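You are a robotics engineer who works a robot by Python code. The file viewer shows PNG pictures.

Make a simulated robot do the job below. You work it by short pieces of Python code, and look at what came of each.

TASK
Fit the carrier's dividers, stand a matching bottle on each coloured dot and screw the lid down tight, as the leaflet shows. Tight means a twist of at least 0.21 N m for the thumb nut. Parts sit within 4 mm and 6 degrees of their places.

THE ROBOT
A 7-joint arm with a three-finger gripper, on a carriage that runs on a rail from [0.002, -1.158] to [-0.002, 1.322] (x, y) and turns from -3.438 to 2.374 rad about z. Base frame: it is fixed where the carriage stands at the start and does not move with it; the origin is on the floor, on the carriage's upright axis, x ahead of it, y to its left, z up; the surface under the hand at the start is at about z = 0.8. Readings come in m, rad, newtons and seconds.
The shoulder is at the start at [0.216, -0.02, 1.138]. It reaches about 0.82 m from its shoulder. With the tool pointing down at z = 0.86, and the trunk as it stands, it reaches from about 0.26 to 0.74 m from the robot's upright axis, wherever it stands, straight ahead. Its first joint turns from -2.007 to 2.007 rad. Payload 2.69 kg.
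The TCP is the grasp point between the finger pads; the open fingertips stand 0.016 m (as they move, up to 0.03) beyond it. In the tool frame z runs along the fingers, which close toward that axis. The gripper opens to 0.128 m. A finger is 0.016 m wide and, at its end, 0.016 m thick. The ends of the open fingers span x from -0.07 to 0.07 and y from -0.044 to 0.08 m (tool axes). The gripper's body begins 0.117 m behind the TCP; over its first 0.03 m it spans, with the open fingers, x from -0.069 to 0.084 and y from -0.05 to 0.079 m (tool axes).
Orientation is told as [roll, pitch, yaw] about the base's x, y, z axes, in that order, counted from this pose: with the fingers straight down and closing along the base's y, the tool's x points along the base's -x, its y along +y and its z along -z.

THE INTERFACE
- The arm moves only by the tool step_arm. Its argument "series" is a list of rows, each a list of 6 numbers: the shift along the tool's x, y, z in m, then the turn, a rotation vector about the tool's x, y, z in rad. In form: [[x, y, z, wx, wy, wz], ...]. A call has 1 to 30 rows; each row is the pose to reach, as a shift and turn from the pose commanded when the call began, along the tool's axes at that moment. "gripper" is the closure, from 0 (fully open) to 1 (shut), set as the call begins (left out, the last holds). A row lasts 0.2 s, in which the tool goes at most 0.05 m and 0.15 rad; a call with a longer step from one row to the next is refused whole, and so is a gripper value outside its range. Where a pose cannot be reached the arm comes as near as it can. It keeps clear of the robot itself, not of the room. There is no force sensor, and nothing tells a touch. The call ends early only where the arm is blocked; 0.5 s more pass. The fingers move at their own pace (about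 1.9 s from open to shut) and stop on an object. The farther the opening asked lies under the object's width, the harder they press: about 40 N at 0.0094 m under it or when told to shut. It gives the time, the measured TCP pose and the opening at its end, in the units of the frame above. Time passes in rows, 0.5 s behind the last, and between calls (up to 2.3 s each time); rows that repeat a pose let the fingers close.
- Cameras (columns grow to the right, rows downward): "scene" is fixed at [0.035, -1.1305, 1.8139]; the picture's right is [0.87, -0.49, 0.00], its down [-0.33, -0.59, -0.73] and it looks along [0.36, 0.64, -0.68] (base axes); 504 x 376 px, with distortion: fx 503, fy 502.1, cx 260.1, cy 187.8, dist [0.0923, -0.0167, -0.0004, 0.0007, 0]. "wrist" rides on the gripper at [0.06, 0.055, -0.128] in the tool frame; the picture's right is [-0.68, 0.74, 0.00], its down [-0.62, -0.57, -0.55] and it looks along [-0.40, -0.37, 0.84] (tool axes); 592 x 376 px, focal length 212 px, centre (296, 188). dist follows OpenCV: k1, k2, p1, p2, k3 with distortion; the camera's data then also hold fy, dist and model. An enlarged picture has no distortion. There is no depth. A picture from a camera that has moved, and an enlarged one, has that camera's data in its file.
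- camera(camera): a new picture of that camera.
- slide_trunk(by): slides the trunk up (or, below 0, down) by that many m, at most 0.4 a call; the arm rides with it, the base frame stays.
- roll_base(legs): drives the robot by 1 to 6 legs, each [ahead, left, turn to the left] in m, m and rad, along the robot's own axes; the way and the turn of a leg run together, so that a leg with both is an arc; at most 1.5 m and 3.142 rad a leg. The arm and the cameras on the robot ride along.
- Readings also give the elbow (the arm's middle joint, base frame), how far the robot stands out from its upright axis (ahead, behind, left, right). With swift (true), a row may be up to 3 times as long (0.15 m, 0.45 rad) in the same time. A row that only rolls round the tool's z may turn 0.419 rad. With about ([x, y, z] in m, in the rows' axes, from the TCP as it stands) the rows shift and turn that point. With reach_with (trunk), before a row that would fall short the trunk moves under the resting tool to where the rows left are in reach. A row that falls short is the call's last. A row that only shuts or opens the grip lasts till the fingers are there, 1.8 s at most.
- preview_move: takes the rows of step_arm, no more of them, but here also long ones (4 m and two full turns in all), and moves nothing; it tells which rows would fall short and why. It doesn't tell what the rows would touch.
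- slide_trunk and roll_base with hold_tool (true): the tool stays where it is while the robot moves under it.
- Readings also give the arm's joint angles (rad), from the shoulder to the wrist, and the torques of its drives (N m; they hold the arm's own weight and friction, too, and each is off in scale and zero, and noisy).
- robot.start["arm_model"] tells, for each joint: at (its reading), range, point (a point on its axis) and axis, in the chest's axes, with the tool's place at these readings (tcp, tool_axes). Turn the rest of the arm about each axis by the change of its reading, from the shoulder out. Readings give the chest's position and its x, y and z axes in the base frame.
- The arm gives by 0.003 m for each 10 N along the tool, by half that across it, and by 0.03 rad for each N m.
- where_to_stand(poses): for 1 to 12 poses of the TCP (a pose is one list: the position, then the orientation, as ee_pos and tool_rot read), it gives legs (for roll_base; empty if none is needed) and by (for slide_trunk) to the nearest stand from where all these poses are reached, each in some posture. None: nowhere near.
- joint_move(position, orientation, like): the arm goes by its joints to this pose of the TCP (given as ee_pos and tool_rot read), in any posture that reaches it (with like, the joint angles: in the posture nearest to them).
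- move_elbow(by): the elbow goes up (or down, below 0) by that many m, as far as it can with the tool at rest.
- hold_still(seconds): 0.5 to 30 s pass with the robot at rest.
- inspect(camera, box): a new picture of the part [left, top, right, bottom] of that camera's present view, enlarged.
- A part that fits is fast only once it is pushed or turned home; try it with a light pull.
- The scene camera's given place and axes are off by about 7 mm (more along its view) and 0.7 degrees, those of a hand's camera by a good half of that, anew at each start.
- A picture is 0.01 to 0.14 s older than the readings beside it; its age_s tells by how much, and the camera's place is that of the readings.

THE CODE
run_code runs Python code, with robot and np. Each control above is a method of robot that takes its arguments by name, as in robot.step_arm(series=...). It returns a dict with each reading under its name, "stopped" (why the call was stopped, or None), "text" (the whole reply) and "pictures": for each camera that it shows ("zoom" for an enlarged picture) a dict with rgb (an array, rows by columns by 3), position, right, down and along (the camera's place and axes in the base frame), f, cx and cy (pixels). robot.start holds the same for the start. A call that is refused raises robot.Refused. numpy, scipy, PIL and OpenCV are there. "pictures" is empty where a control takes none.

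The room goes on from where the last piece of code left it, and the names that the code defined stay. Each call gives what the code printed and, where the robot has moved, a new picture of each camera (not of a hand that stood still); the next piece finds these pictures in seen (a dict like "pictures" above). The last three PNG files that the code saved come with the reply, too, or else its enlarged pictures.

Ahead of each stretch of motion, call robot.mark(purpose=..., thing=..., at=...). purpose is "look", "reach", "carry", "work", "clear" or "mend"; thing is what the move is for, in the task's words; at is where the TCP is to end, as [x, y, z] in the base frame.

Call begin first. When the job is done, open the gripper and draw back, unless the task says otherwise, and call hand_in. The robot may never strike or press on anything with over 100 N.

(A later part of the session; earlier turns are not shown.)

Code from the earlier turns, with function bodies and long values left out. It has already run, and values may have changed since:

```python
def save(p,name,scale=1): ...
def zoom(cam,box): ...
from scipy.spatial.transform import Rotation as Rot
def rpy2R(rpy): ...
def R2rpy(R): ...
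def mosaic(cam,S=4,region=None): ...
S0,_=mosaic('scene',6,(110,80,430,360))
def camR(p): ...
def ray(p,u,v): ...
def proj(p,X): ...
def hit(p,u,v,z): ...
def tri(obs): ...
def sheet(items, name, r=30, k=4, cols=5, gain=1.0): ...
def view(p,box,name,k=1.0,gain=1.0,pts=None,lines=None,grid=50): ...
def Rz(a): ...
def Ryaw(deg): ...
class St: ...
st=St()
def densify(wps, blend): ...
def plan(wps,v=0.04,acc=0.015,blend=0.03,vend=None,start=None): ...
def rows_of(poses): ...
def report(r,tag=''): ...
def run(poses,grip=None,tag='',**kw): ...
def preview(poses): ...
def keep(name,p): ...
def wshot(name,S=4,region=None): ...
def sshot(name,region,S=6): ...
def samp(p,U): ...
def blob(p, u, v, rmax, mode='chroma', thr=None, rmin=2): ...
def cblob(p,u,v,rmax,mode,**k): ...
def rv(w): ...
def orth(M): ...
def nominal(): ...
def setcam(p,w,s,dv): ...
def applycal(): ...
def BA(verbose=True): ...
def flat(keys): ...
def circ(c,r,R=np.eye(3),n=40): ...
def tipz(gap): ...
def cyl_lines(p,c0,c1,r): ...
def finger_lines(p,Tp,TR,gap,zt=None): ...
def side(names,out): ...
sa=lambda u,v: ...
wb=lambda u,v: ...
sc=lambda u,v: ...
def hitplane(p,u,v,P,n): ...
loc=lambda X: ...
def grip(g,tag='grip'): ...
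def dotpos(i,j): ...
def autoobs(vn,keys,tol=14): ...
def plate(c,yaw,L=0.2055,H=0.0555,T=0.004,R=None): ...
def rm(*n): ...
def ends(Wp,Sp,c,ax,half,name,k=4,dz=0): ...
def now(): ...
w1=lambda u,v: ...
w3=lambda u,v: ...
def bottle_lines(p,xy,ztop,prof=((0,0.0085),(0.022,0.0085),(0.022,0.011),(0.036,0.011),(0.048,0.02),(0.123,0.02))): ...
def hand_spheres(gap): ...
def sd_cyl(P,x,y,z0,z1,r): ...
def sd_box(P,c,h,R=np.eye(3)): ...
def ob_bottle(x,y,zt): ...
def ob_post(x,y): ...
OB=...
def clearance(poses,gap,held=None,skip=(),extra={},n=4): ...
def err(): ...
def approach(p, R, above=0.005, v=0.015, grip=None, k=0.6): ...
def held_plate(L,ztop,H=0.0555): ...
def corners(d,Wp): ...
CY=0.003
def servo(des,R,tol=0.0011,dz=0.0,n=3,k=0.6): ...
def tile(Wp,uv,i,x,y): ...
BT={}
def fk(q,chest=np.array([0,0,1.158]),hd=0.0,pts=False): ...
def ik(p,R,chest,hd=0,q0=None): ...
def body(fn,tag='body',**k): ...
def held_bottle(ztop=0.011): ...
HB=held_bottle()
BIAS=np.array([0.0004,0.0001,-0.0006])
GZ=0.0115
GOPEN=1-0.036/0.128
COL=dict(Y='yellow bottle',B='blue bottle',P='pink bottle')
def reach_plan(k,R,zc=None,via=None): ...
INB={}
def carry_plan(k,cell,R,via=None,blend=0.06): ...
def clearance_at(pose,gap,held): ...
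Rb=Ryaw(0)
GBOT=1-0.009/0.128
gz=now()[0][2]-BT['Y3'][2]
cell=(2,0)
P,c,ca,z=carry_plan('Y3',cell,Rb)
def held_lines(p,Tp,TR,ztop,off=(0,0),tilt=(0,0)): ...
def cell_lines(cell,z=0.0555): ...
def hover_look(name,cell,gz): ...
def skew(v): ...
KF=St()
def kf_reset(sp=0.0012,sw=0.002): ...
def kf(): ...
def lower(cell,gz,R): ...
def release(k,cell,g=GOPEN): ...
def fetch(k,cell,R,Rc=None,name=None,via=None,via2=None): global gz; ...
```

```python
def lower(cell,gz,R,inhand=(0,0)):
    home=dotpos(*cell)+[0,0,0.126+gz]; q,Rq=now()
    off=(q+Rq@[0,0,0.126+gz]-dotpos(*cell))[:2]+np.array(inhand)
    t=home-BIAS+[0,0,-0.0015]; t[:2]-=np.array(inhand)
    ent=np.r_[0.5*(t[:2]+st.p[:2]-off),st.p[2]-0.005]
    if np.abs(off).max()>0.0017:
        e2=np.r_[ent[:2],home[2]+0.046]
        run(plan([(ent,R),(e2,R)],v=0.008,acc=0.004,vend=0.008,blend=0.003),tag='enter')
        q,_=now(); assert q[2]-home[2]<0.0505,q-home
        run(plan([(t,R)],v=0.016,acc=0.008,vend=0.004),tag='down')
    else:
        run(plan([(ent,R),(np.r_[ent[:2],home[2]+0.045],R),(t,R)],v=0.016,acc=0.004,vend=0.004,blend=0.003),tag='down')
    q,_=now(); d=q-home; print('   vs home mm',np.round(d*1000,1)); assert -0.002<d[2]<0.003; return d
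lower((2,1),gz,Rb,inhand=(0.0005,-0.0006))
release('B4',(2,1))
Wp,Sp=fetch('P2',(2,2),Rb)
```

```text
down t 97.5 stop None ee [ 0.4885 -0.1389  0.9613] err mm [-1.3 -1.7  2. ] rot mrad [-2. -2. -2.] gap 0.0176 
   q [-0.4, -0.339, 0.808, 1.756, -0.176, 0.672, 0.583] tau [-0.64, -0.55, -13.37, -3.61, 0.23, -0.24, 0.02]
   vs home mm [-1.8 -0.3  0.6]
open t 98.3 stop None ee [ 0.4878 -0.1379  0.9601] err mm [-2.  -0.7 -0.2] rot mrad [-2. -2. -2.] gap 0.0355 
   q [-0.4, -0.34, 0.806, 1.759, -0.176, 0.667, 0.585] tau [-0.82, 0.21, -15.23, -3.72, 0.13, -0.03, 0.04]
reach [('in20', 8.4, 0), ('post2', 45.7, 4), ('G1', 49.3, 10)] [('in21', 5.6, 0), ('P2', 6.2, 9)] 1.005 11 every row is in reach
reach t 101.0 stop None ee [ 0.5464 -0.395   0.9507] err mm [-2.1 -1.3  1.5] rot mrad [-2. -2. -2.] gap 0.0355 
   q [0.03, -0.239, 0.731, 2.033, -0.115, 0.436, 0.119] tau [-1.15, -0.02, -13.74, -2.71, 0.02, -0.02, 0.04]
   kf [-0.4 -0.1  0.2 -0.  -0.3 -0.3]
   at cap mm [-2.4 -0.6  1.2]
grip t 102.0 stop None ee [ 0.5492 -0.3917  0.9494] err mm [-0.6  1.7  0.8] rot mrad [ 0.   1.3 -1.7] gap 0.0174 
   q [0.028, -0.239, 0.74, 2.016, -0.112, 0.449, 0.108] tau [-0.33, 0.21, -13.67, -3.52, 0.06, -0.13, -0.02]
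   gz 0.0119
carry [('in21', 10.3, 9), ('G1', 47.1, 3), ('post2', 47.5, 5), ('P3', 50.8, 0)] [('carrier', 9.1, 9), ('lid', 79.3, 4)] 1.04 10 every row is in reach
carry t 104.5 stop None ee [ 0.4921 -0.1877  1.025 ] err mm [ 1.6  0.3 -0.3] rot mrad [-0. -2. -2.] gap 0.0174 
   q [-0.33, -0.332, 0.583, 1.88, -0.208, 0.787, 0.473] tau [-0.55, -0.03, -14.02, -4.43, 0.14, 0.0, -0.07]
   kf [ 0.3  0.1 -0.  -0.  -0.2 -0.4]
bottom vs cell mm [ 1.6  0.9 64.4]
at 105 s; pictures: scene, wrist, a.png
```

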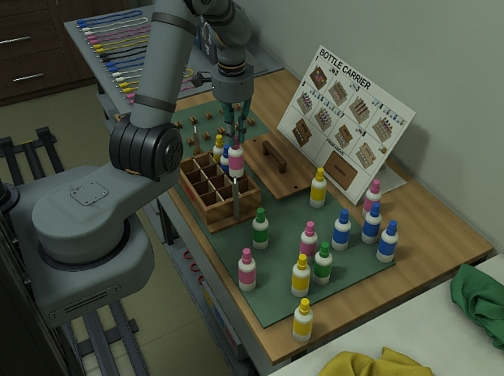

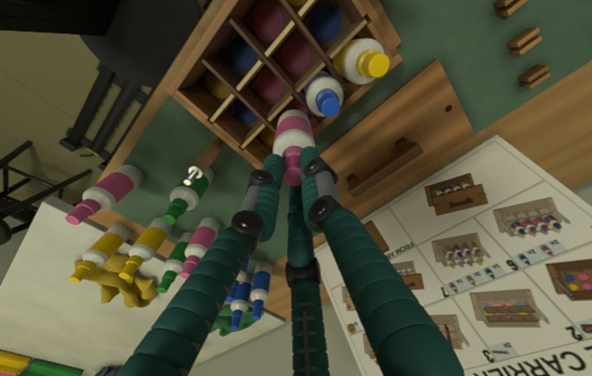

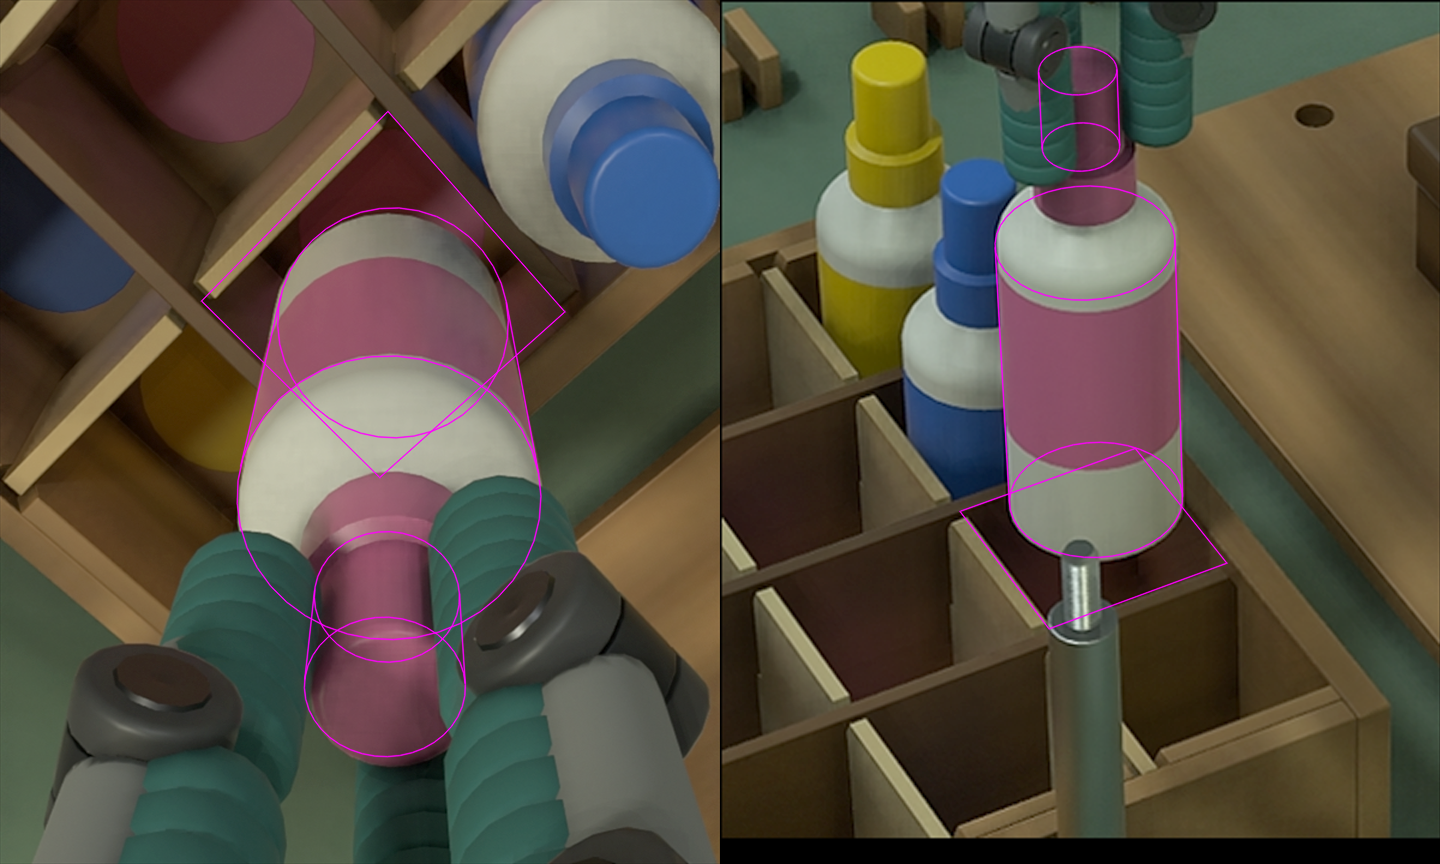

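```python
IH=(0.0003,-0.0007)
def fetch(k,cell,R,Rc=None,name=None,via=None,via2=None):
    global gz
    Rc=R if Rc is None else Rc
    robot.mark(purpose='reach',thing=COL[k[0]],at=[float(x) for x in BT[k]+[0,0,GZ]])
    P,c,c2,z=reach_plan(k,R,via=via); pv=preview(P); print('reach',c[:3],c2,round(z,3),len(P),pv)
    assert pv.startswith('every') and c[0][1]>3 and c2[0][1]>2
    run(P,grip=GOPEN,tag='reach'); q,_=now(); d=q-BT[k]-[0,0,GZ]; print('   at cap mm',np.round(d*1000,1))
    p0,R0_=st.p.copy(),st.R.copy(); kf()
    assert np.abs(d).max()<0.007
    tg=st.p.copy()
    if np.hypot(*d[:2])>0.003 or abs(d[2])>0.0025: tg=st.p-0.5*d
    r=run([(tg,st.R.copy())],grip=GBOT,tag='grip'); gz=now()[0][2]-BT[k][2]; print('   gz',round(gz,4))
    assert 0.013<r['finger_gap']<0.021
    robot.mark(purpose='carry',thing=COL[k[0]],at=[float(x) for x in dotpos(*cell)+[0,0,0.126+GZ]])
    P,c,ca,z=carry_plan(k,cell,Rc,via=via2); pv=preview(P); print('carry',c[:4],ca,round(z,3),len(P),pv)
    assert pv.startswith('every') and c[0][1]>6
    run(P,tag='carry'); kf()
    return hover_look(name or 'H'+k,cell,gz)
lower((2,2),gz,Rb,inhand=IH)
release('P2',(2,2))
Wp,Sp=fetch('Y1',(2,3),Rb)
```

```text
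enter t 105.7 stop None ee [ 0.4903 -0.1886  1.0062] err mm [ 0.8 -0.9  0.1] rot mrad [-2. -2. -2.] gap 0.0174 
   q [-0.33, -0.335, 0.625, 1.899, -0.188, 0.717, 0.496] tau [-0.75, -0.03, -14.19, -4.14, 0.04, 0.14, -0.01]
down t 106.9 stop None ee [ 0.4908 -0.1888  0.9604] err mm [ 0.6 -1.5  1.2] rot mrad [-1. -3. -3.] gap 0.0174 
   q [-0.328, -0.337, 0.745, 1.915, -0.145, 0.557, 0.539] tau [-0.85, -0.15, -12.31, -3.04, 0.15, -0.21, 0.05]
   vs home mm [-0.4 -0.6  0.4]
open t 107.7 stop None ee [ 0.4898 -0.1871  0.9585] err mm [-0.4  0.2 -1.7] rot mrad [-1. -3. -3.] gap 0.0357 
   q [-0.326, -0.337, 0.745, 1.918, -0.145, 0.552, 0.543] tau [-0.76, 0.13, -14.43, -3.35, 0.08, -0.02, 0.02]
reach [('in21', 8.4, 0), ('carrier', 52.8, 0), ('in20', 53.9, 0)] [('in22', 5.2, 1), ('Y1', 5.5, 8)] 0.995 10 every row is in reach
reach t 110.2 stop None ee [ 0.6711 -0.3326  0.9523] err mm [2.1 0.9 3.1] rot mrad [-1. -3. -3.] gap 0.0357 
   q [-0.105, -0.127, 1.049, 1.223, -0.271, 1.011, -0.023] tau [-0.92, -0.26, -17.93, -4.72, 0.11, -0.03, 0.05]
   at cap mm [1.5 0.3 3.1]
   kf [ 0.2 -0.   0.5  0.1 -0.6 -0.4]
grip t 111.1 stop None ee [ 0.6692 -0.3332  0.9491] err mm [0.7 0.5 1. ] rot mrad [ 0.9 -0.4 -2.6] gap 0.0177 
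   q [-0.105, -0.129, 1.051, 1.236, -0.265, 0.995, -0.017] tau [-0.67, -0.09, -17.68, -5.14, 0.09, 0.0, -0.02]
   gz 0.0112
carry [('in22', 10.3, 9), ('post2', 41.3, 9), ('in21', 60.5, 9), ('leaflet', 68.7, 0)] [('carrier', 9.1, 9), ('lid', 31.7, 0)] 1.04 10 every row is in reach
carry t 113.6 stop None ee [ 0.4899 -0.238   1.0245] err mm [-0.7  0.2 -0.8] rot mrad [-1. -1. -3.] gap 0.0177 
   q [-0.213, -0.38, 0.52, 2.012, -0.183, 0.705, 0.429] tau [-0.59, -0.24, -13.49, -4.21, 0.15, -0.06, -0.05]
   kf [-0.1  0.  -0.   0.  -0.2 -0.2]
bottom vs cell mm [-1.   0.1 64.9]
at 114 s; pictures: scene, wrist, a.png
```

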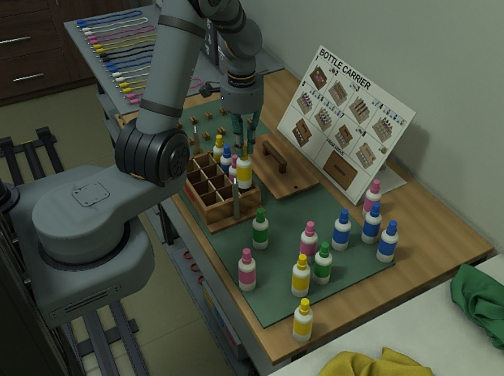

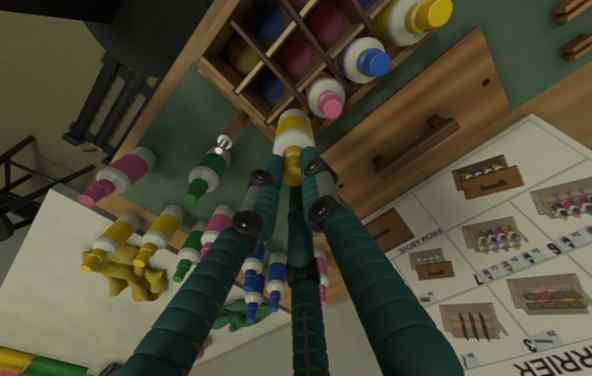

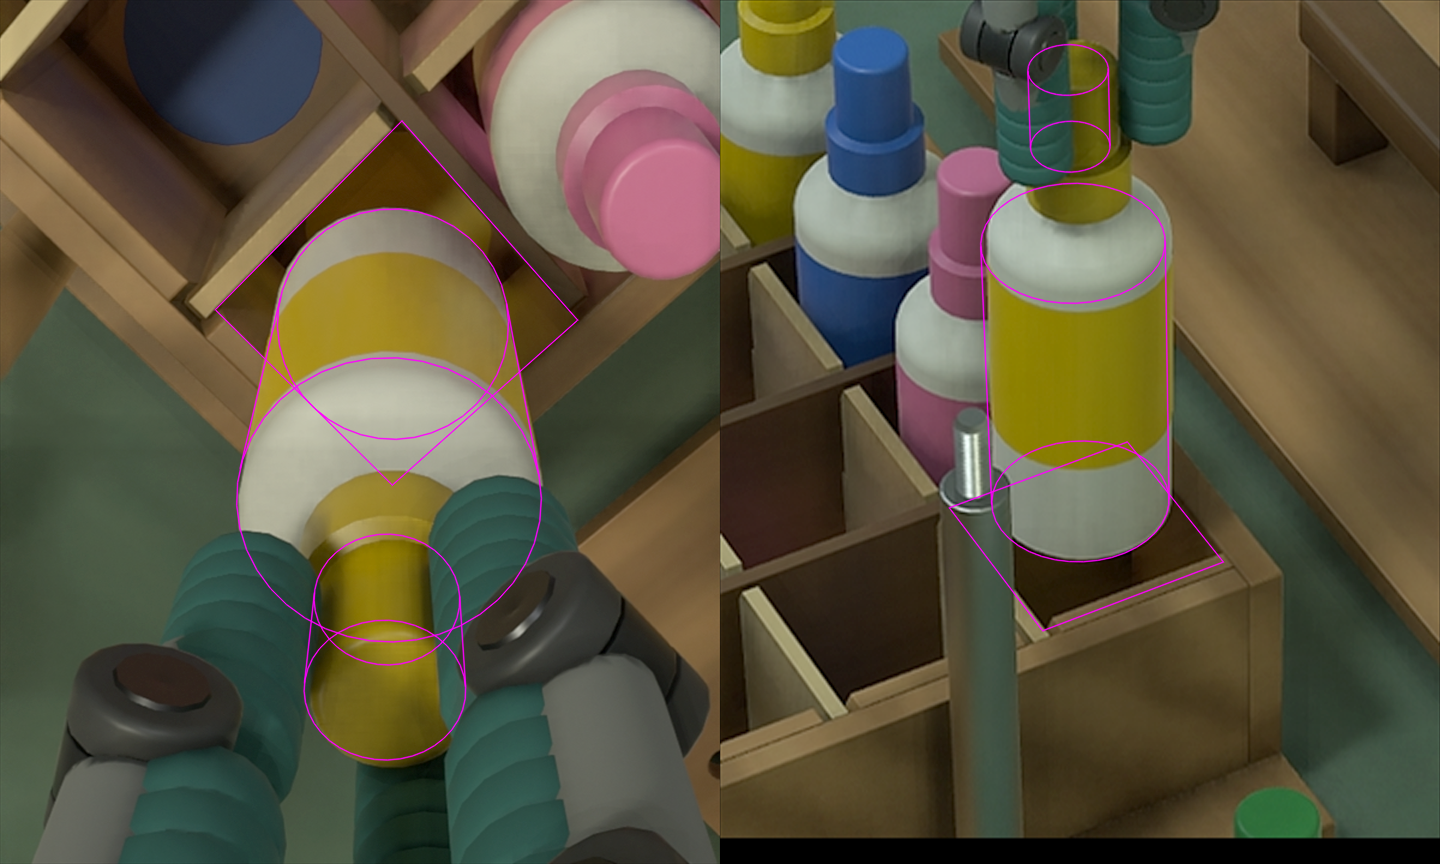

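```python
lower((2,3),gz,Rb,inhand=(0.0005,0))
release('Y1',(2,3))
Wp,Sp=fetch('B2',(1,0),Ryaw(15),Ryaw(35))
```

```text
down t 115.4 stop None ee [ 0.4903 -0.2365  0.9609] err mm [0.2 1.7 2.4] rot mrad [ 0. -3.  2.] gap 0.0177 
   q [-0.215, -0.384, 0.702, 2.033, -0.122, 0.468, 0.492] tau [-0.99, 0.09, -11.72, -2.86, -0.03, -0.3, 0.03]
   vs home mm [-0.8  1.9  0.7]
open t 116.2 stop None ee [ 0.4921 -0.2376  0.958 ] err mm [ 2.   0.6 -1.5] rot mrad [ 0. -3.  2.] gap 0.0356 
   q [-0.213, -0.386, 0.703, 2.039, -0.12, 0.459, 0.492] tau [-0.91, 0.21, -13.7, -3.0, 0.03, -0.05, 0.03]
reach [('in22', 9.2, 0), ('post2', 23.5, 0), ('B1', 29.9, 7)] [('in23', 3.6, 1), ('B2', 5.6, 10)] 0.995 12 every row is in reach
reach t 119.1 stop None ee [ 0.7178 -0.5051  0.9489] err mm [ 1.9  2.1 -0.2] rot mrad [-3.9  3.1 -2.8] gap 0.0356 
   q [0.136, -0.084, 1.21, 0.873, -0.349, 1.25, -0.644] tau [-1.27, -0.06, -19.02, -5.21, 0.16, -0.02, 0.01]
   at cap mm [1.4 1.6 0.2]
   kf [ 0.1  0.2  0.  -0.3  0.3 -0.1]
grip t 120.2 stop None ee [ 0.7179 -0.5048  0.9494] err mm [1.9 2.3 0.3] rot mrad [-2.4  2.1  2.3] gap 0.0167 
   q [0.136, -0.086, 1.208, 0.874, -0.349, 1.25, -0.648] tau [-0.84, 0.15, -19.0, -5.4, 0.11, 0.08, -0.05]
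   gz 0.0121
carry [('in20', 10.6, 17), ('in21', 11.5, 13), ('in22', 14.3, 11), ('in23', 19.9, 10)] [('carrier', 9.1, 17), ('lid', 124.1, 17)] 1.1 18 every row is in reach
carry t 124.3 stop None ee [ 0.4386 -0.0894  1.0247] err mm [-1.4 -1.6 -0.6] rot mrad [1.3 3.4 5.1] gap 0.0167 
   q [-0.386, -0.534, 0.66, 1.712, -0.232, 0.899, 0.077] tau [-0.5, -0.02, -15.17, -4.65, 0.05, 0.11, -0.05]
   kf [-0.3 -0.3  0.2  0.2  0.4  0.7]
bottom vs cell mm [-2.2 -1.8 64.9]
at 124 s; pictures: scene, wrist, a.png
```

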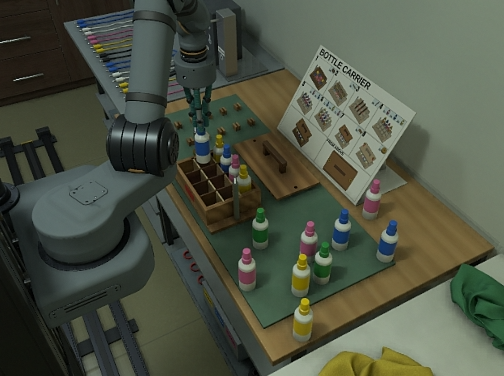

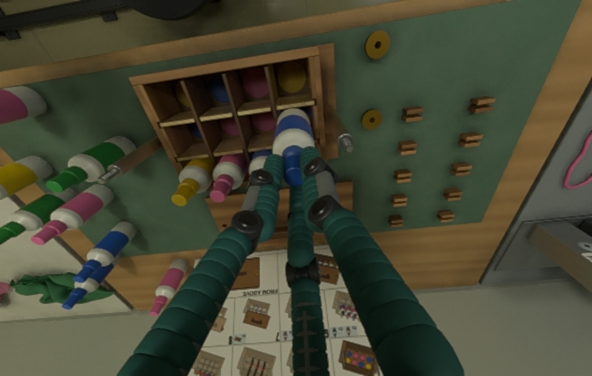

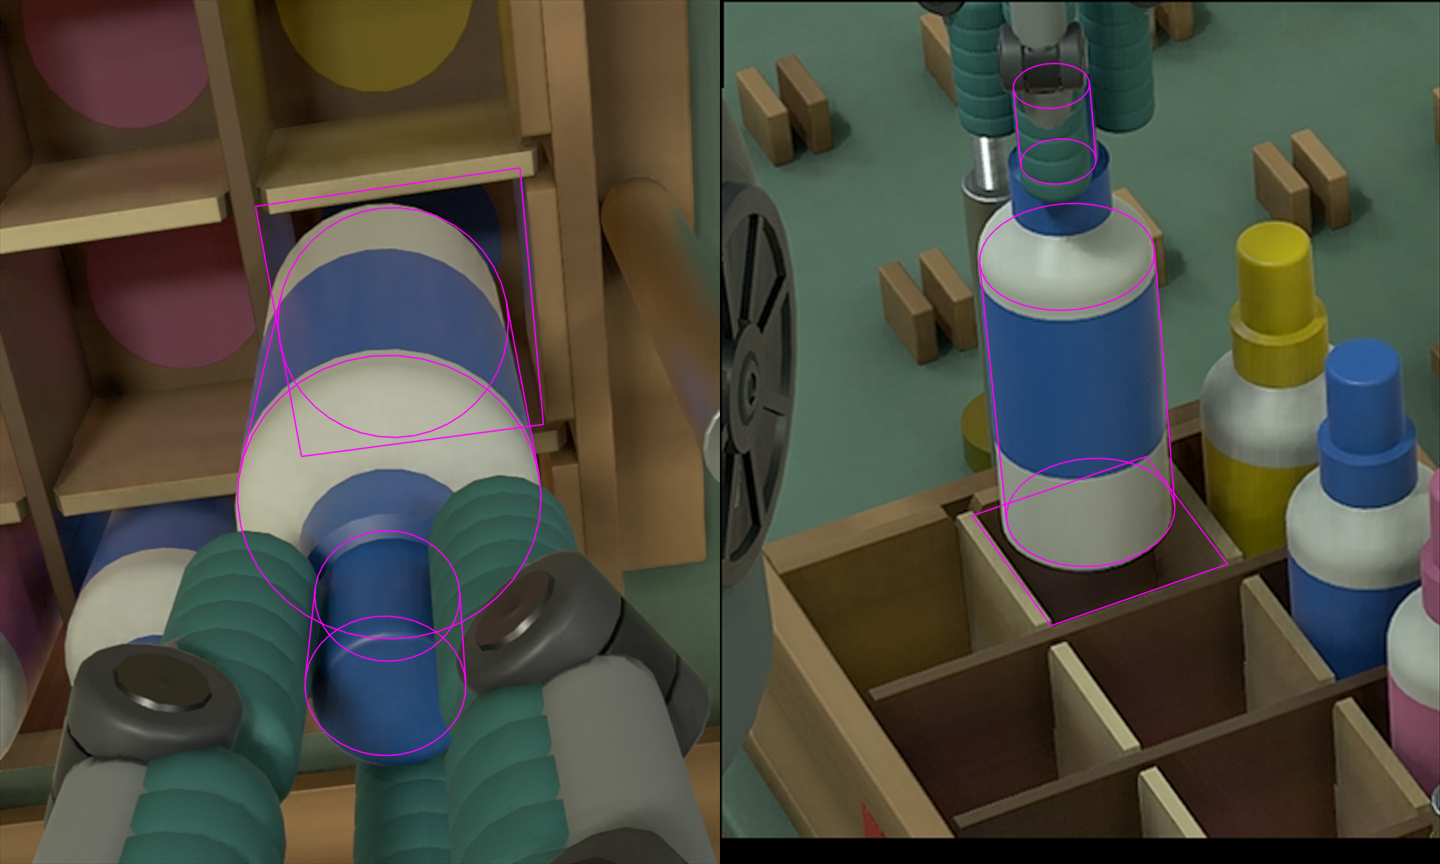

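```python
lower((1,0),gz,Ryaw(35),inhand=(-0.0005,-0.0008))
release('B2',(1,0))
def p1plan(lean):
    R=rv([0,-np.radians(lean),0])@Ryaw(30); ax=R[:,2]
    g=BT['P1']+[0,0,-0.009]-ax*(0.009+GZ)-BIAS
    a=g-ax*0.05
    return plan([([st.p[0],st.p[1],1.015],st.R),([0.60,-0.29,1.02],Ryaw(30)),(a,R),(g,R)],v=0.048,acc=0.016,blend=[0.04,0.06,0.025],vend=0.007),R,g
for lean in (7,8,9,10,11):
    P,R,g=p1plan(lean); print(lean,preview(P),clearance(P,0.036))
```

```text
enter t 125.3 stop None ee [ 0.4398 -0.0856  1.0053] err mm [-1.6  0.7 -1. ] rot mrad [0.5 2.8 5.1] gap 0.0167 
   q [-0.387, -0.534, 0.712, 1.709, -0.216, 0.841, 0.094] tau [-0.71, 0.29, -15.29, -4.87, 0.1, 0.12, -0.05]
down t 126.6 stop None ee [ 0.4411 -0.0881  0.9623] err mm [ 0.6 -1.1  2.9] rot mrad [3.  0.9 3.1] gap 0.0167 
   q [-0.379, -0.541, 0.826, 1.714, -0.175, 0.698, 0.134] tau [-1.01, -0.18, -12.5, -3.54, 0.05, -0.18, 0.03]
   vs home mm [ 0.7 -0.   1. ]
open t 127.4 stop None ee [ 0.4404 -0.088   0.9586] err mm [-0.1 -1.  -1.8] rot mrad [3.  0.9 3.1] gap 0.0355 
   q [-0.377, -0.545, 0.824, 1.724, -0.173, 0.688, 0.138] tau [-1.05, 0.24, -15.44, -4.03, 0.09, 0.03, -0.01]
7 every row is in reach [('in20', 7.9, 0), ('P1', 8.1, 14), ('in10', 8.8, 0), ('post1', 13.0, 0), ('in21', 34.1, 2)]
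8 every row is in reach [('in20', 7.9, 0), ('P1', 8.0, 14), ('in10', 8.8, 0), ('post1', 13.0, 0), ('in21', 34.1, 2)]
9 every row is in reach [('in20', 7.9, 0), ('P1', 7.9, 14), ('in10', 8.8, 0), ('post1', 13.0, 0), ('in21', 34.1, 2)]
10 every row is in reach [('P1', 7.8, 14), ('in20', 7.9, 0), ('in10', 8.8, 0), ('post1', 13.0, 0), ('in21', 34.1, 2)]
11 every row is in reach [('P1', 7.7, 14), ('in20', 7.9, 0), ('in10', 8.8, 0), ('post1', 13.0, 0), ('in21', 34.1, 2)]
at 127 s; pictures: scene, wrist
```

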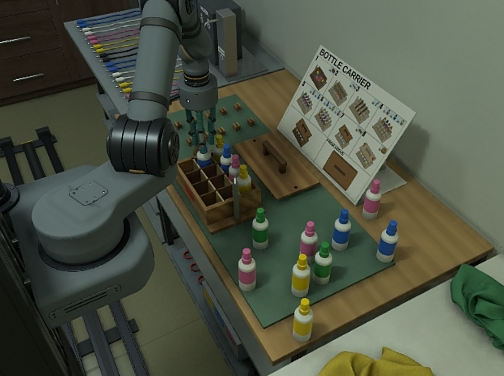

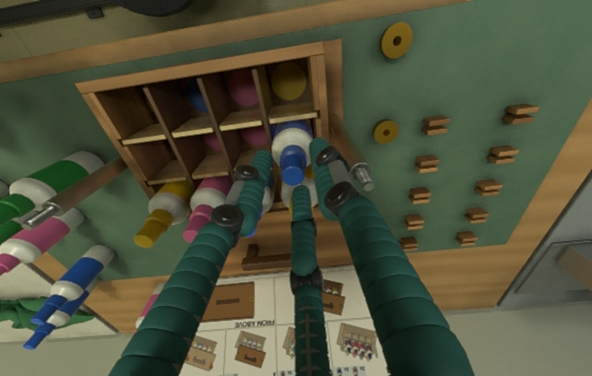

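```python
P,RL8,g=p1plan(8)
robot.mark(purpose='reach',thing='pink bottle',at=[float(x) for x in g])
r=run(P,grip=GOPEN); q,Rq=now(); print((q-g-BIAS)*1000)
Wp=wshot('P1w',6,(240,80,340,200)); Sp=sshot('P1s',(340,145,410,230)); applycal()
view(Wp,(0,0,600,720),'t1.png',1.2,gain=1.3,lines=bottle_lines(Wp,BT['P1'][:2],BT['P1'][2]),grid=0)
view(Sp,(0,0,420,510),'t2.png',1.7,gain=1.3,grid=0); side(['t1.png','t2.png'],'a.png'); rm('t1.png','t2.png')
```

```text
t 131.1 stop None ee [ 0.7723 -0.4343  0.9409] err mm [-0.5 -0.1  0.7] rot mrad [-3.4  0.1  1.8] gap 0.0355 
   q [0.016, -0.065, 1.351, 0.6, -0.356, 1.237, -0.801] tau [-0.4, -0.26, -19.7, -5.62, 0.13, -0.22, 0.01]
[-0.3575 -0.7062  0.7643]
at 131 s; pictures: scene, wrist, a.png
```

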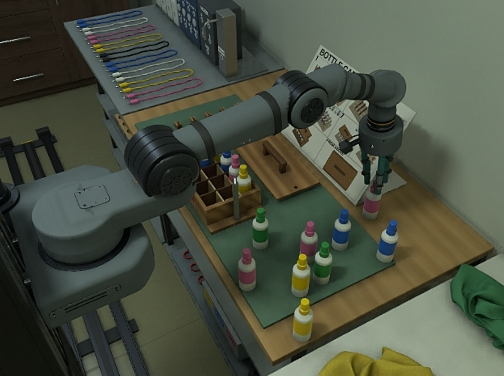

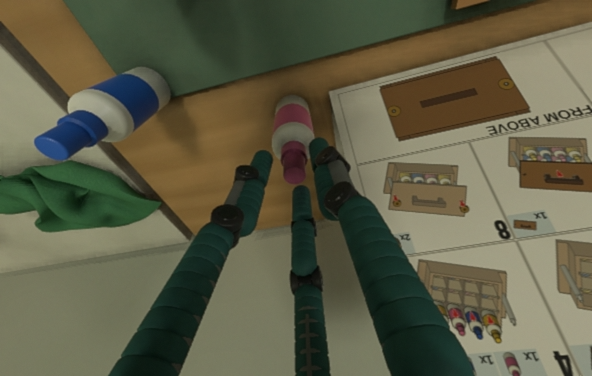

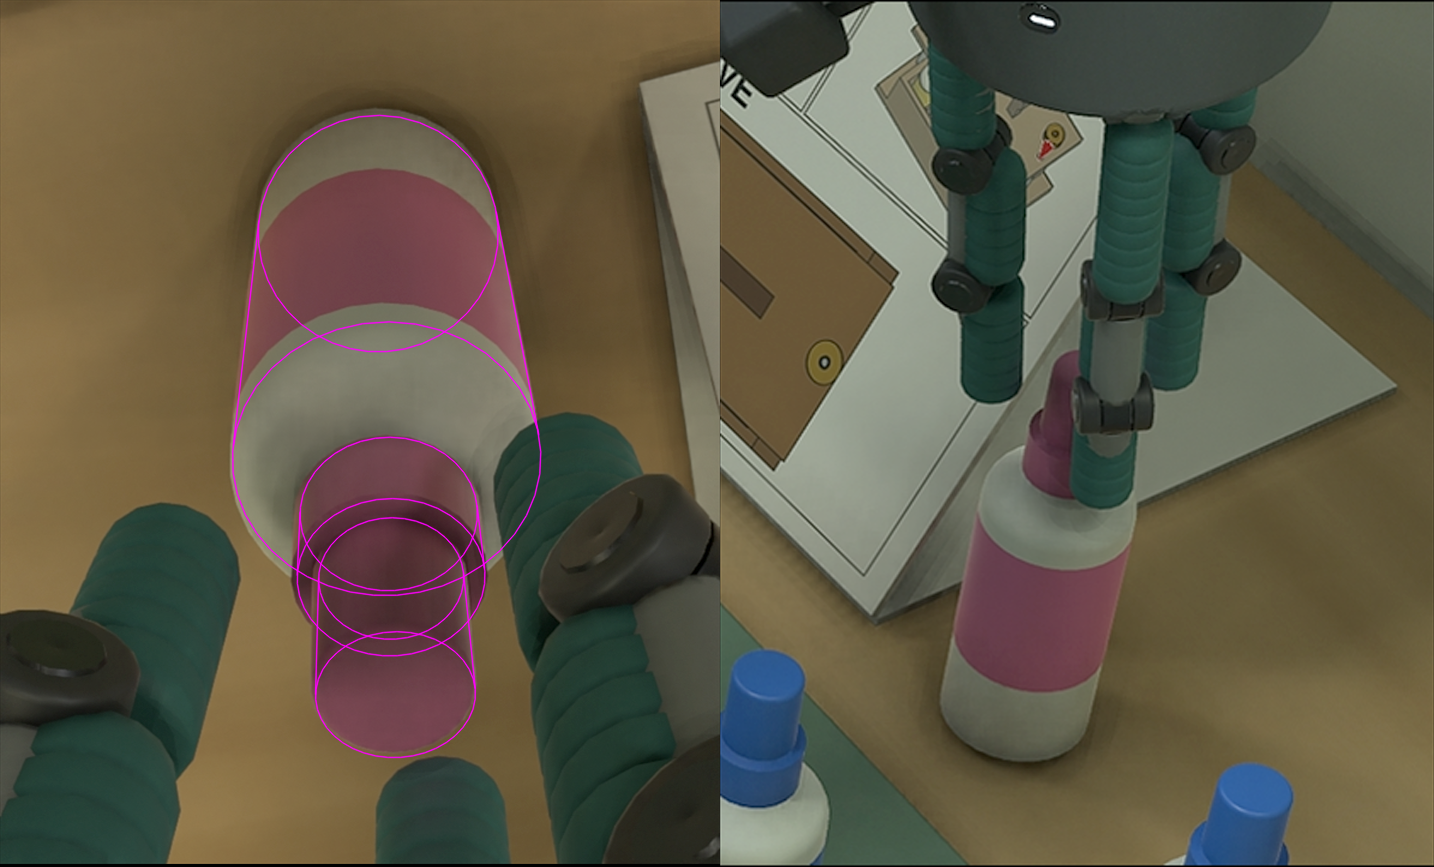

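```python
r=grip(GBOT); q,Rq=now(); gz=float((BT['P1']-q)@Rq[:,2]); print(gz)
assert 0.013<r['finger_gap']<0.022
cell=(1,1); R30=Ryaw(30)
robot.mark(purpose='carry',thing='pink bottle',at=[float(x) for x in dotpos(*cell)+[0,0,0.126+GZ]])
h=dotpos(*cell)+[0,0,0.057+0.008+0.126+GZ]-BIAS
P=plan([(st.p-RL8[:,2]*0.07,RL8),([0.66,-0.34,1.105],R30),([h[0],h[1],1.115],R30),(h,R30)],v=0.048,acc=0.010,blend=[0.035,0.08,0.055],vend=0.008)
c=clearance(P,0.017,HB,skip=('P1',)); pv=preview(P); print(c,pv,len(P))
assert pv.startswith('every') and c[0][1]>8
run(P); kf(); Wp,Sp=hover_look('HP1',cell,gz)
```

```text
grip t 132.4 stop None ee [ 0.7725 -0.4338  0.9405] err mm [-0.3  0.4  0.3] rot mrad [-3.4  0.1  1.8] gap 0.0197 
   q [0.014, -0.065, 1.354, 0.595, -0.358, 1.241, -0.801] tau [-1.07, -0.02, -19.61, -6.0, 0.06, -0.16, 0.01]
0.012048104238573184
[('carrier', 9.1, 16), ('in10', 10.3, 16), ('in21', 10.6, 16), ('leaflet', 21.7, 2), ('in22', 24.9, 12)] every row is in reach 17
 t 136.3 stop None ee [ 0.4382 -0.1393  1.0241] err mm [-1.9 -1.3 -1.2] rot mrad [-0.9 -0.5  2.4] gap 0.0197 
   q [-0.293, -0.583, 0.579, 1.888, -0.206, 0.782, 0.162] tau [-1.4, -0.12, -14.3, -4.61, -0.03, 0.15, 0.04]
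   kf [-0.3 -0.2 -0.2 -0.1 -0.2  0.3]
bottom vs cell mm [-1.6 -1.5 63.4]
at 136 s; pictures: scene, wrist, a.png
```

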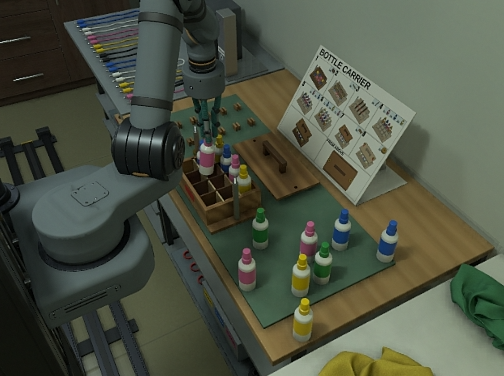

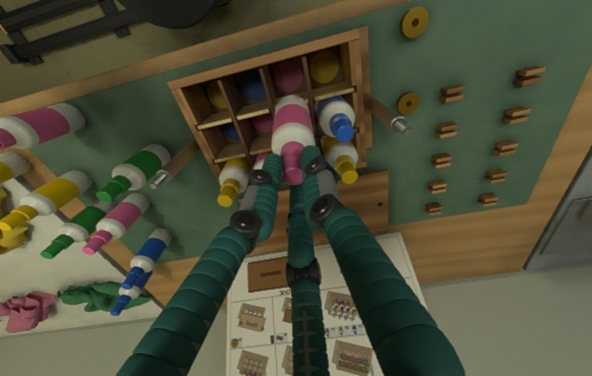

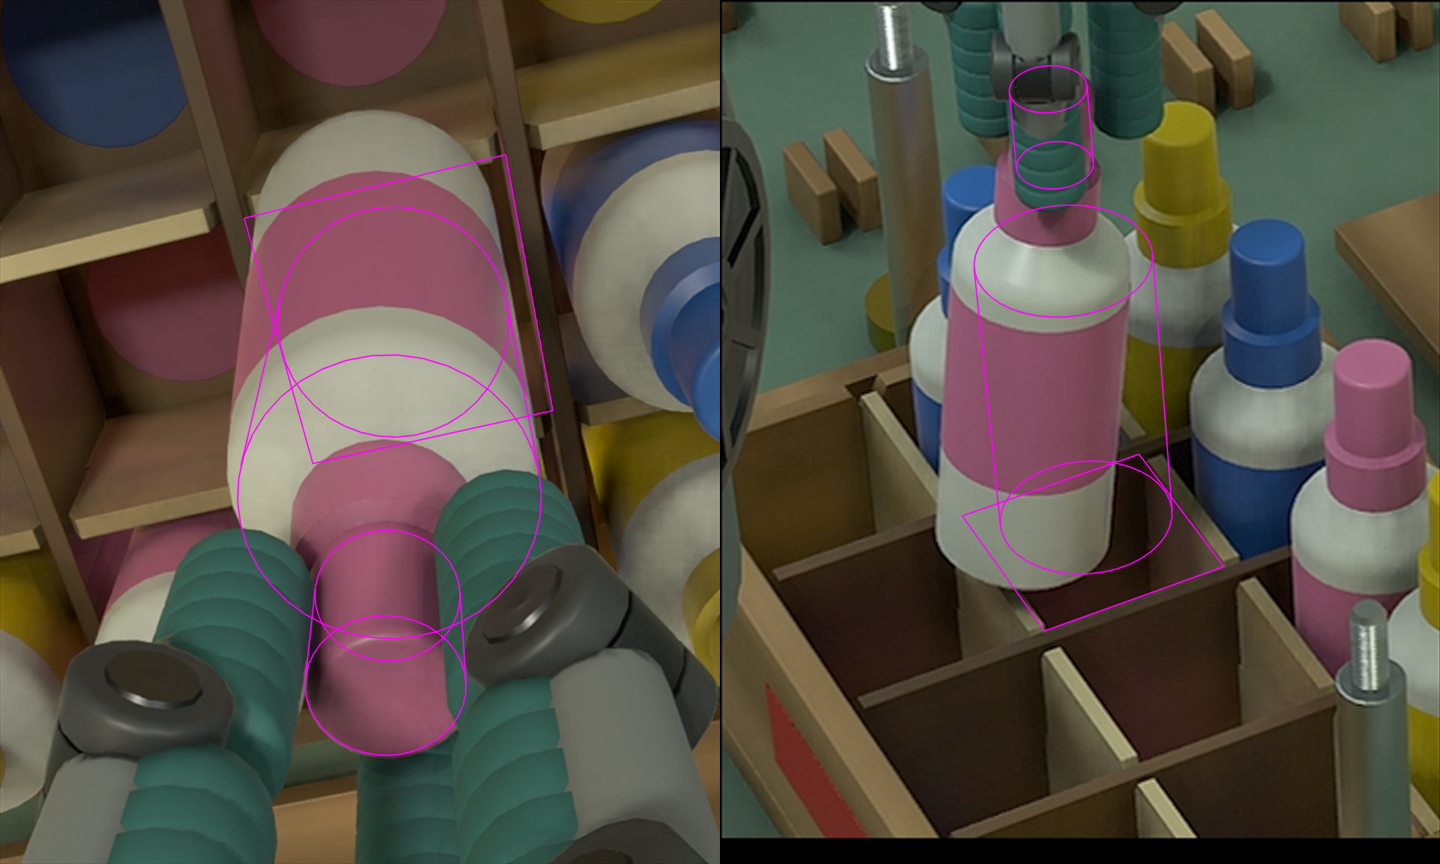

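```python
axb=Rq.T@np.array([0,0,-1.]); topb=Rq.T@(BT['P1']-q); print(axb,topb)
def held_lines2(p,Tp,TR,top,ax):
    L=[]; a=TR@ax; t=Tp+TR@top; e=np.cross(a,[0,1,0]); e/=np.linalg.norm(e); Rr=np.stack([e,np.cross(a,e),a],1)
    for d0,d1,r_ in((0,0.021,0.0085),(0.048,0.1245,0.02)):
        L+=[circ(t+a*d0,r_,Rr),circ(t+a*d1,r_,Rr)]+cyl_lines(p,t+a*d0,t+a*d1,r_)
    return L
def show2(Wp,Sp,top,ax,cell):
    view(Wp,(0,0,600,720),'t1.png',1.2,gain=1.3,lines=held_lines2(Wp,Wp['Tp'],Wp['TR'],top,ax)+cell_lines(cell),grid=0)
    view(Sp,(0,0,360,420),'t2.png',2,gain=1.3,lines=held_lines2(Sp,Wp['Tp'],Wp['TR'],top,ax)+cell_lines(cell),grid=0)
    side(['t1.png','t2.png'],'a.png'); rm('t1.png','t2.png')
    b=Wp['Tp']+Wp['TR']@(top+0.126*ax); print('bottom vs cell',np.round((b-dotpos(*cell))*1000,1),'axis',Wp['TR']@ax)
show2(Wp,Sp,topb,axb,cell)
```

```text
[0.1182 0.0721 0.9904] [-0.0013 -0.0005  0.012 ]
bottom vs cell [-17.7  -0.9  64.6] axis [-0.1365  0.0018 -0.9906]
at 136 s; pictures: a.png
```

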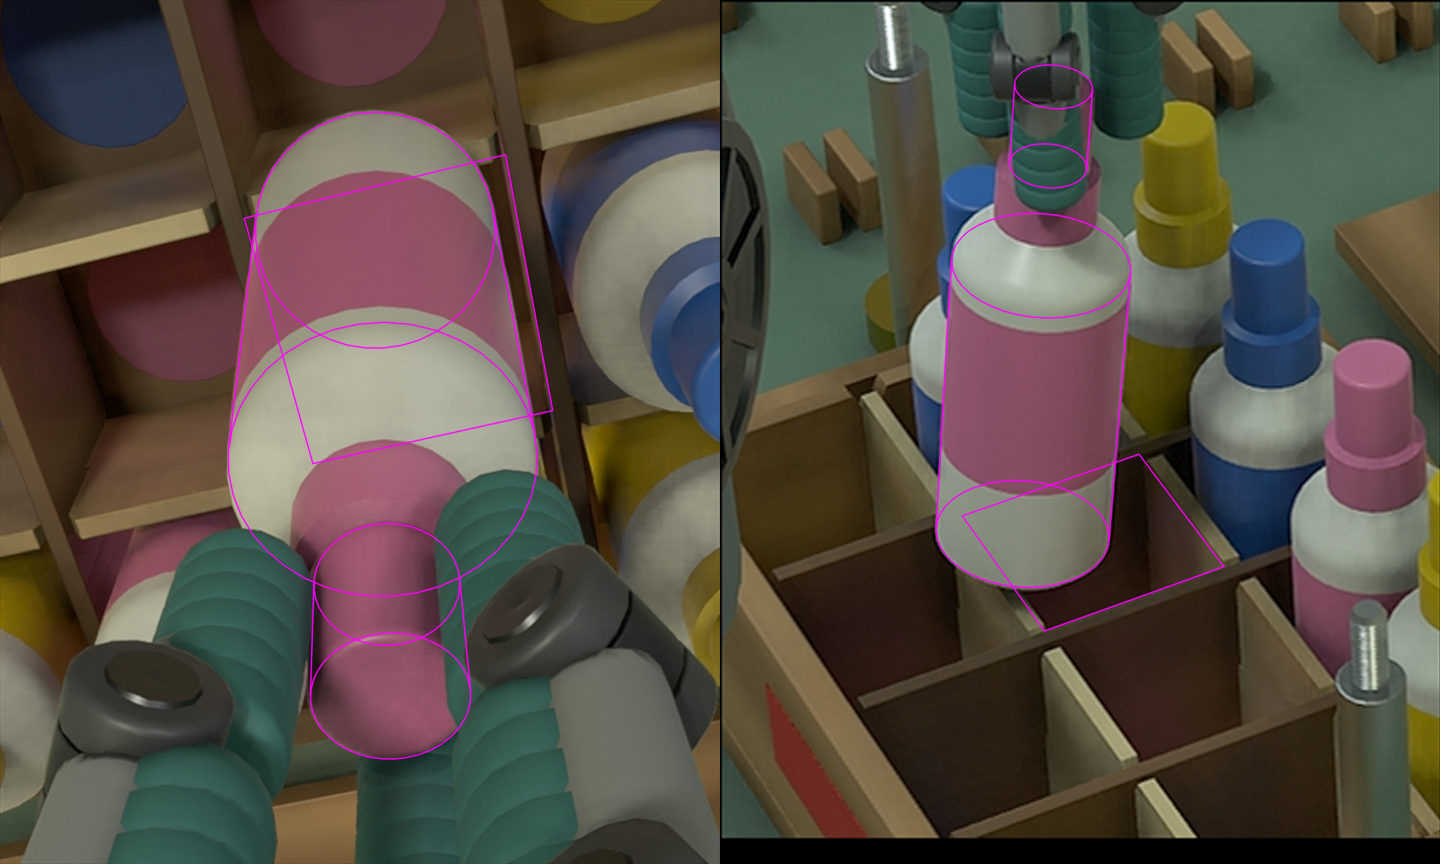

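```python
def align(a,b):
    w=np.cross(a,b); return rv(w/np.linalg.norm(w)*np.arcsin(np.linalg.norm(w)))
RU=align(R30@axb,np.array([0,0,-1.]))@R30
hov=dotpos(*cell)+[0,0,0.126+0.065]-RU@topb-BIAS
P=plan([(hov,RU)],v=0.02,acc=0.01); print(preview(P),len(P),clearance(P,0.02))
run(P); Wp=wshot('HP1b',6,(240,80,340,200)); Sp=sshot('HP1bs',(180,140,240,210)); applycal(); show2(Wp,Sp,topb,axb,cell)
```

```text
every row is in reach 2 [('in21', 51.1, 0), ('in10', 51.6, 1), ('in22', 66.3, 0), ('in20', 66.7, 0), ('post1', 76.3, 1)]
 t 137.1 stop None ee [ 0.4368 -0.138   1.0232] err mm [-0.3  0.2 -2.3] rot mrad [2.6 0.8 0.4] gap 0.0197 
   q [-0.328, -0.63, 0.522, 2.025, -0.386, 0.613, 0.482] tau [-0.51, 0.49, -12.77, -4.72, -0.03, -0.02, -0.02]
bottom vs cell [-1.2  0.9 63.4] axis [-0.001   0.0028 -1.    ]
at 137 s; pictures: scene, wrist, a.png
```

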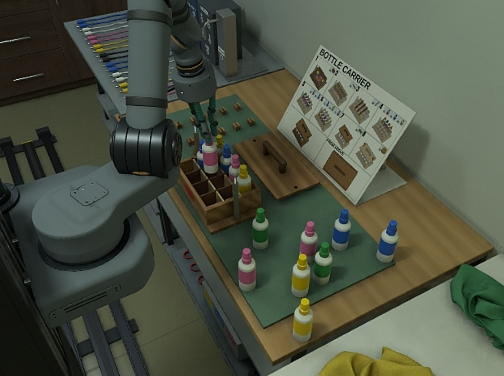

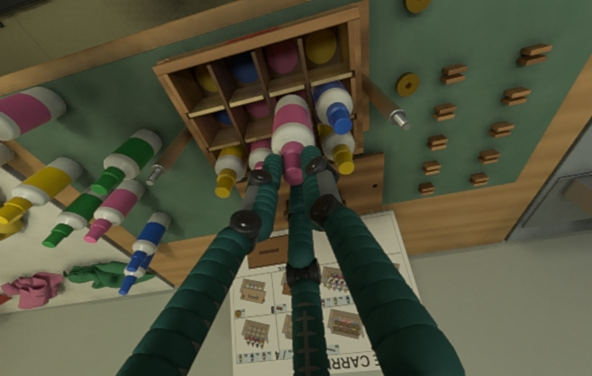

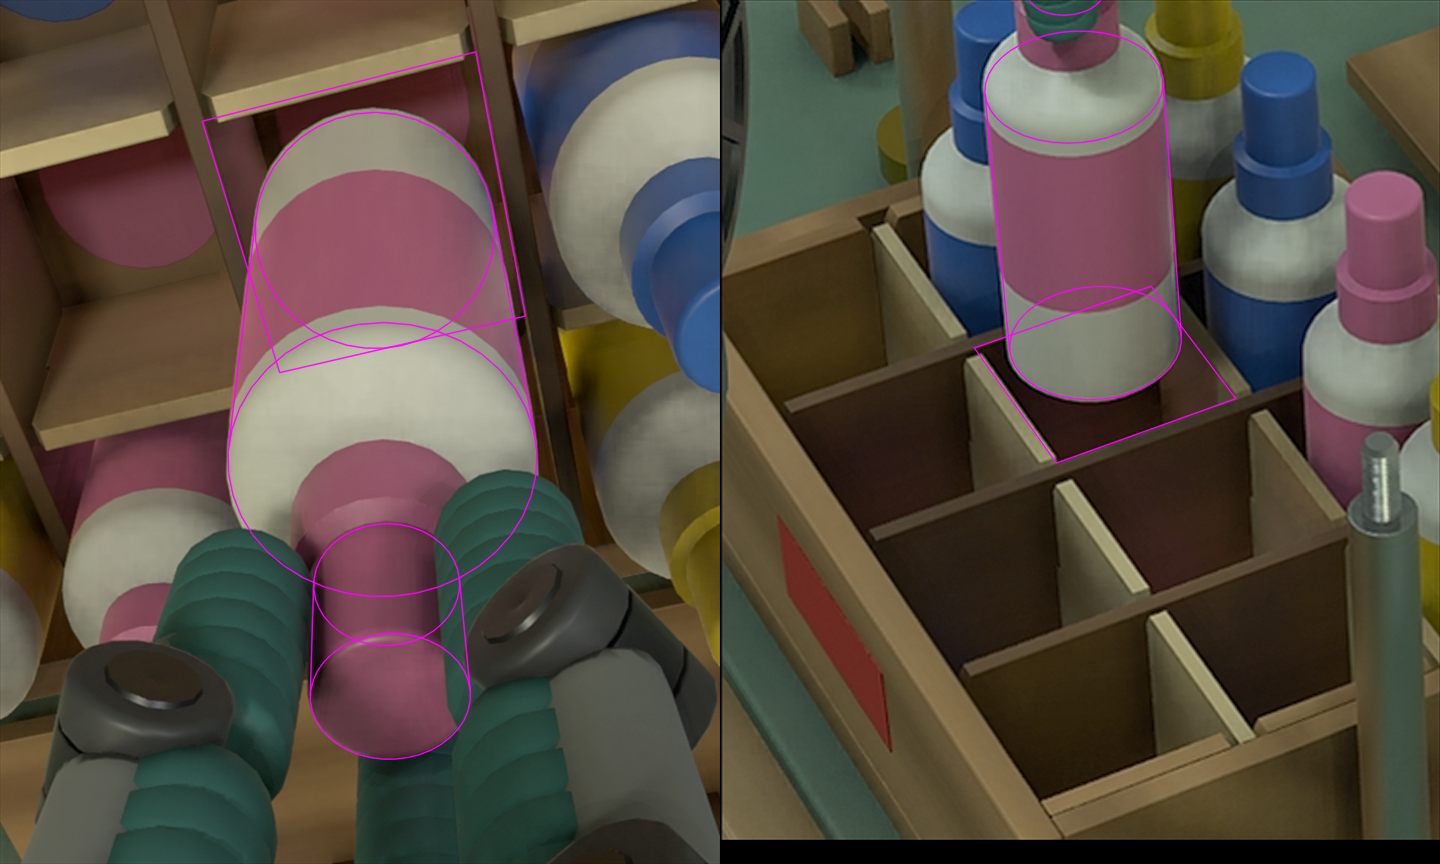

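```python
home=dotpos(*cell)+[0,0,0.126]-RU@topb
t=home-BIAS+[0.0007,-0.0003,-0.001]
run(plan([(t+[0,0,0.060],RU),(t+[0,0,0.047],RU)],v=0.008,acc=0.004,vend=0.008,blend=0.002),tag='enter')
q,_=now(); print((q-home)*1000); assert q[2]-home[2]<0.0505
run(plan([(t,RU)],v=0.016,acc=0.008,vend=0.004),tag='down'); q,_=now(); print((q-home)*1000); assert abs(q[2]-home[2])<0.003
GOPEN_=GOPEN
release('P1',cell,g=1-0.033/0.128)
Wp,Sp=fetch('P3',(1,2),Ryaw(15),Ryaw(15))
```

```text
enter t 138.2 stop None ee [ 0.4378 -0.1402  1.0037] err mm [ 0.  -1.7 -2.8] rot mrad [ 2.6  0.8 -0.6] gap 0.0197 
   q [-0.319, -0.632, 0.572, 2.037, -0.391, 0.541, 0.524] tau [-0.94, 0.09, -13.79, -3.97, -0.1, -0.06, -0.03]
[ 0.5489 -1.961  44.3764]
down t 139.6 stop None ee [ 0.4386 -0.1379  0.9612] err mm [0.8 0.6 1.7] rot mrad [0.3 0.7 0.2] gap 0.0192 
   q [-0.316, -0.642, 0.703, 2.04, -0.45, 0.394, 0.674] tau [-1.22, 0.43, -12.3, -3.28, 0.08, 0.0, -0.06]
[0.7252 0.0378 1.7149]
open t 140.4 stop None ee [ 0.4385 -0.1377  0.961 ] err mm [0.7 0.8 0.5] rot mrad [0.3 0.7 0.2] gap 0.0333 
   q [-0.316, -0.642, 0.703, 2.04, -0.45, 0.394, 0.674] tau [-1.11, 0.16, -13.68, -3.59, 0.03, 0.01, -0.02]
reach [('in21', 8.3, 0), ('post2', 10.8, 4), ('in10', 15.1, 0)] [('in11', 4.1, 1), ('P3', 6.1, 11)] 1.005 13 every row is in reach
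reach t 143.5 stop None ee [ 0.5402 -0.485   0.9483] err mm [ 0.3 -1.2 -1.2] rot mrad [-3.2  4.3  3.2] gap 0.0362 
   q [0.316, -0.391, 0.724, 2.059, -0.117, 0.419, -0.274] tau [-0.69, 0.17, -13.41, -3.23, -0.04, 0.0, 0.0]
   at cap mm [-0.2 -1.3 -0.7]
   kf [-0.  -0.1 -0.  -0.3  0.3  0.2]
grip t 144.4 stop None ee [ 0.5404 -0.4849  0.9482] err mm [ 0.6 -1.  -1.3] rot mrad [2.  1.1 3. ] gap 0.0177 
   q [0.321, -0.393, 0.724, 2.061, -0.103, 0.414, -0.288] tau [-0.49, 0.02, -13.43, -3.06, 0.04, 0.07, -0.02]
   gz 0.0109
carry [('in11', 10.3, 14), ('in22', 10.6, 14), ('post2', 13.5, 8), ('G2', 29.9, 0)] [('carrier', 9.1, 14), ('lid', 123.7, 14)] 1.12 15 every row is in reach
carry t 147.9 stop None ee [ 0.4423 -0.1877  1.0237] err mm [ 2.   0.5 -1.6] rot mrad [1.7 1.5 3.2] gap 0.0177 
   q [-0.246, -0.545, 0.506, 2.039, -0.178, 0.693, 0.358] tau [-1.19, 0.14, -12.36, -4.49, 0.01, 0.03, -0.04]
   kf [ 0.2  0.  -0.1 -0.1  0.1  0.1]
bottom vs cell mm [ 1.6  0.5 64.7]
at 148 s; pictures: scene, wrist, a.png
```

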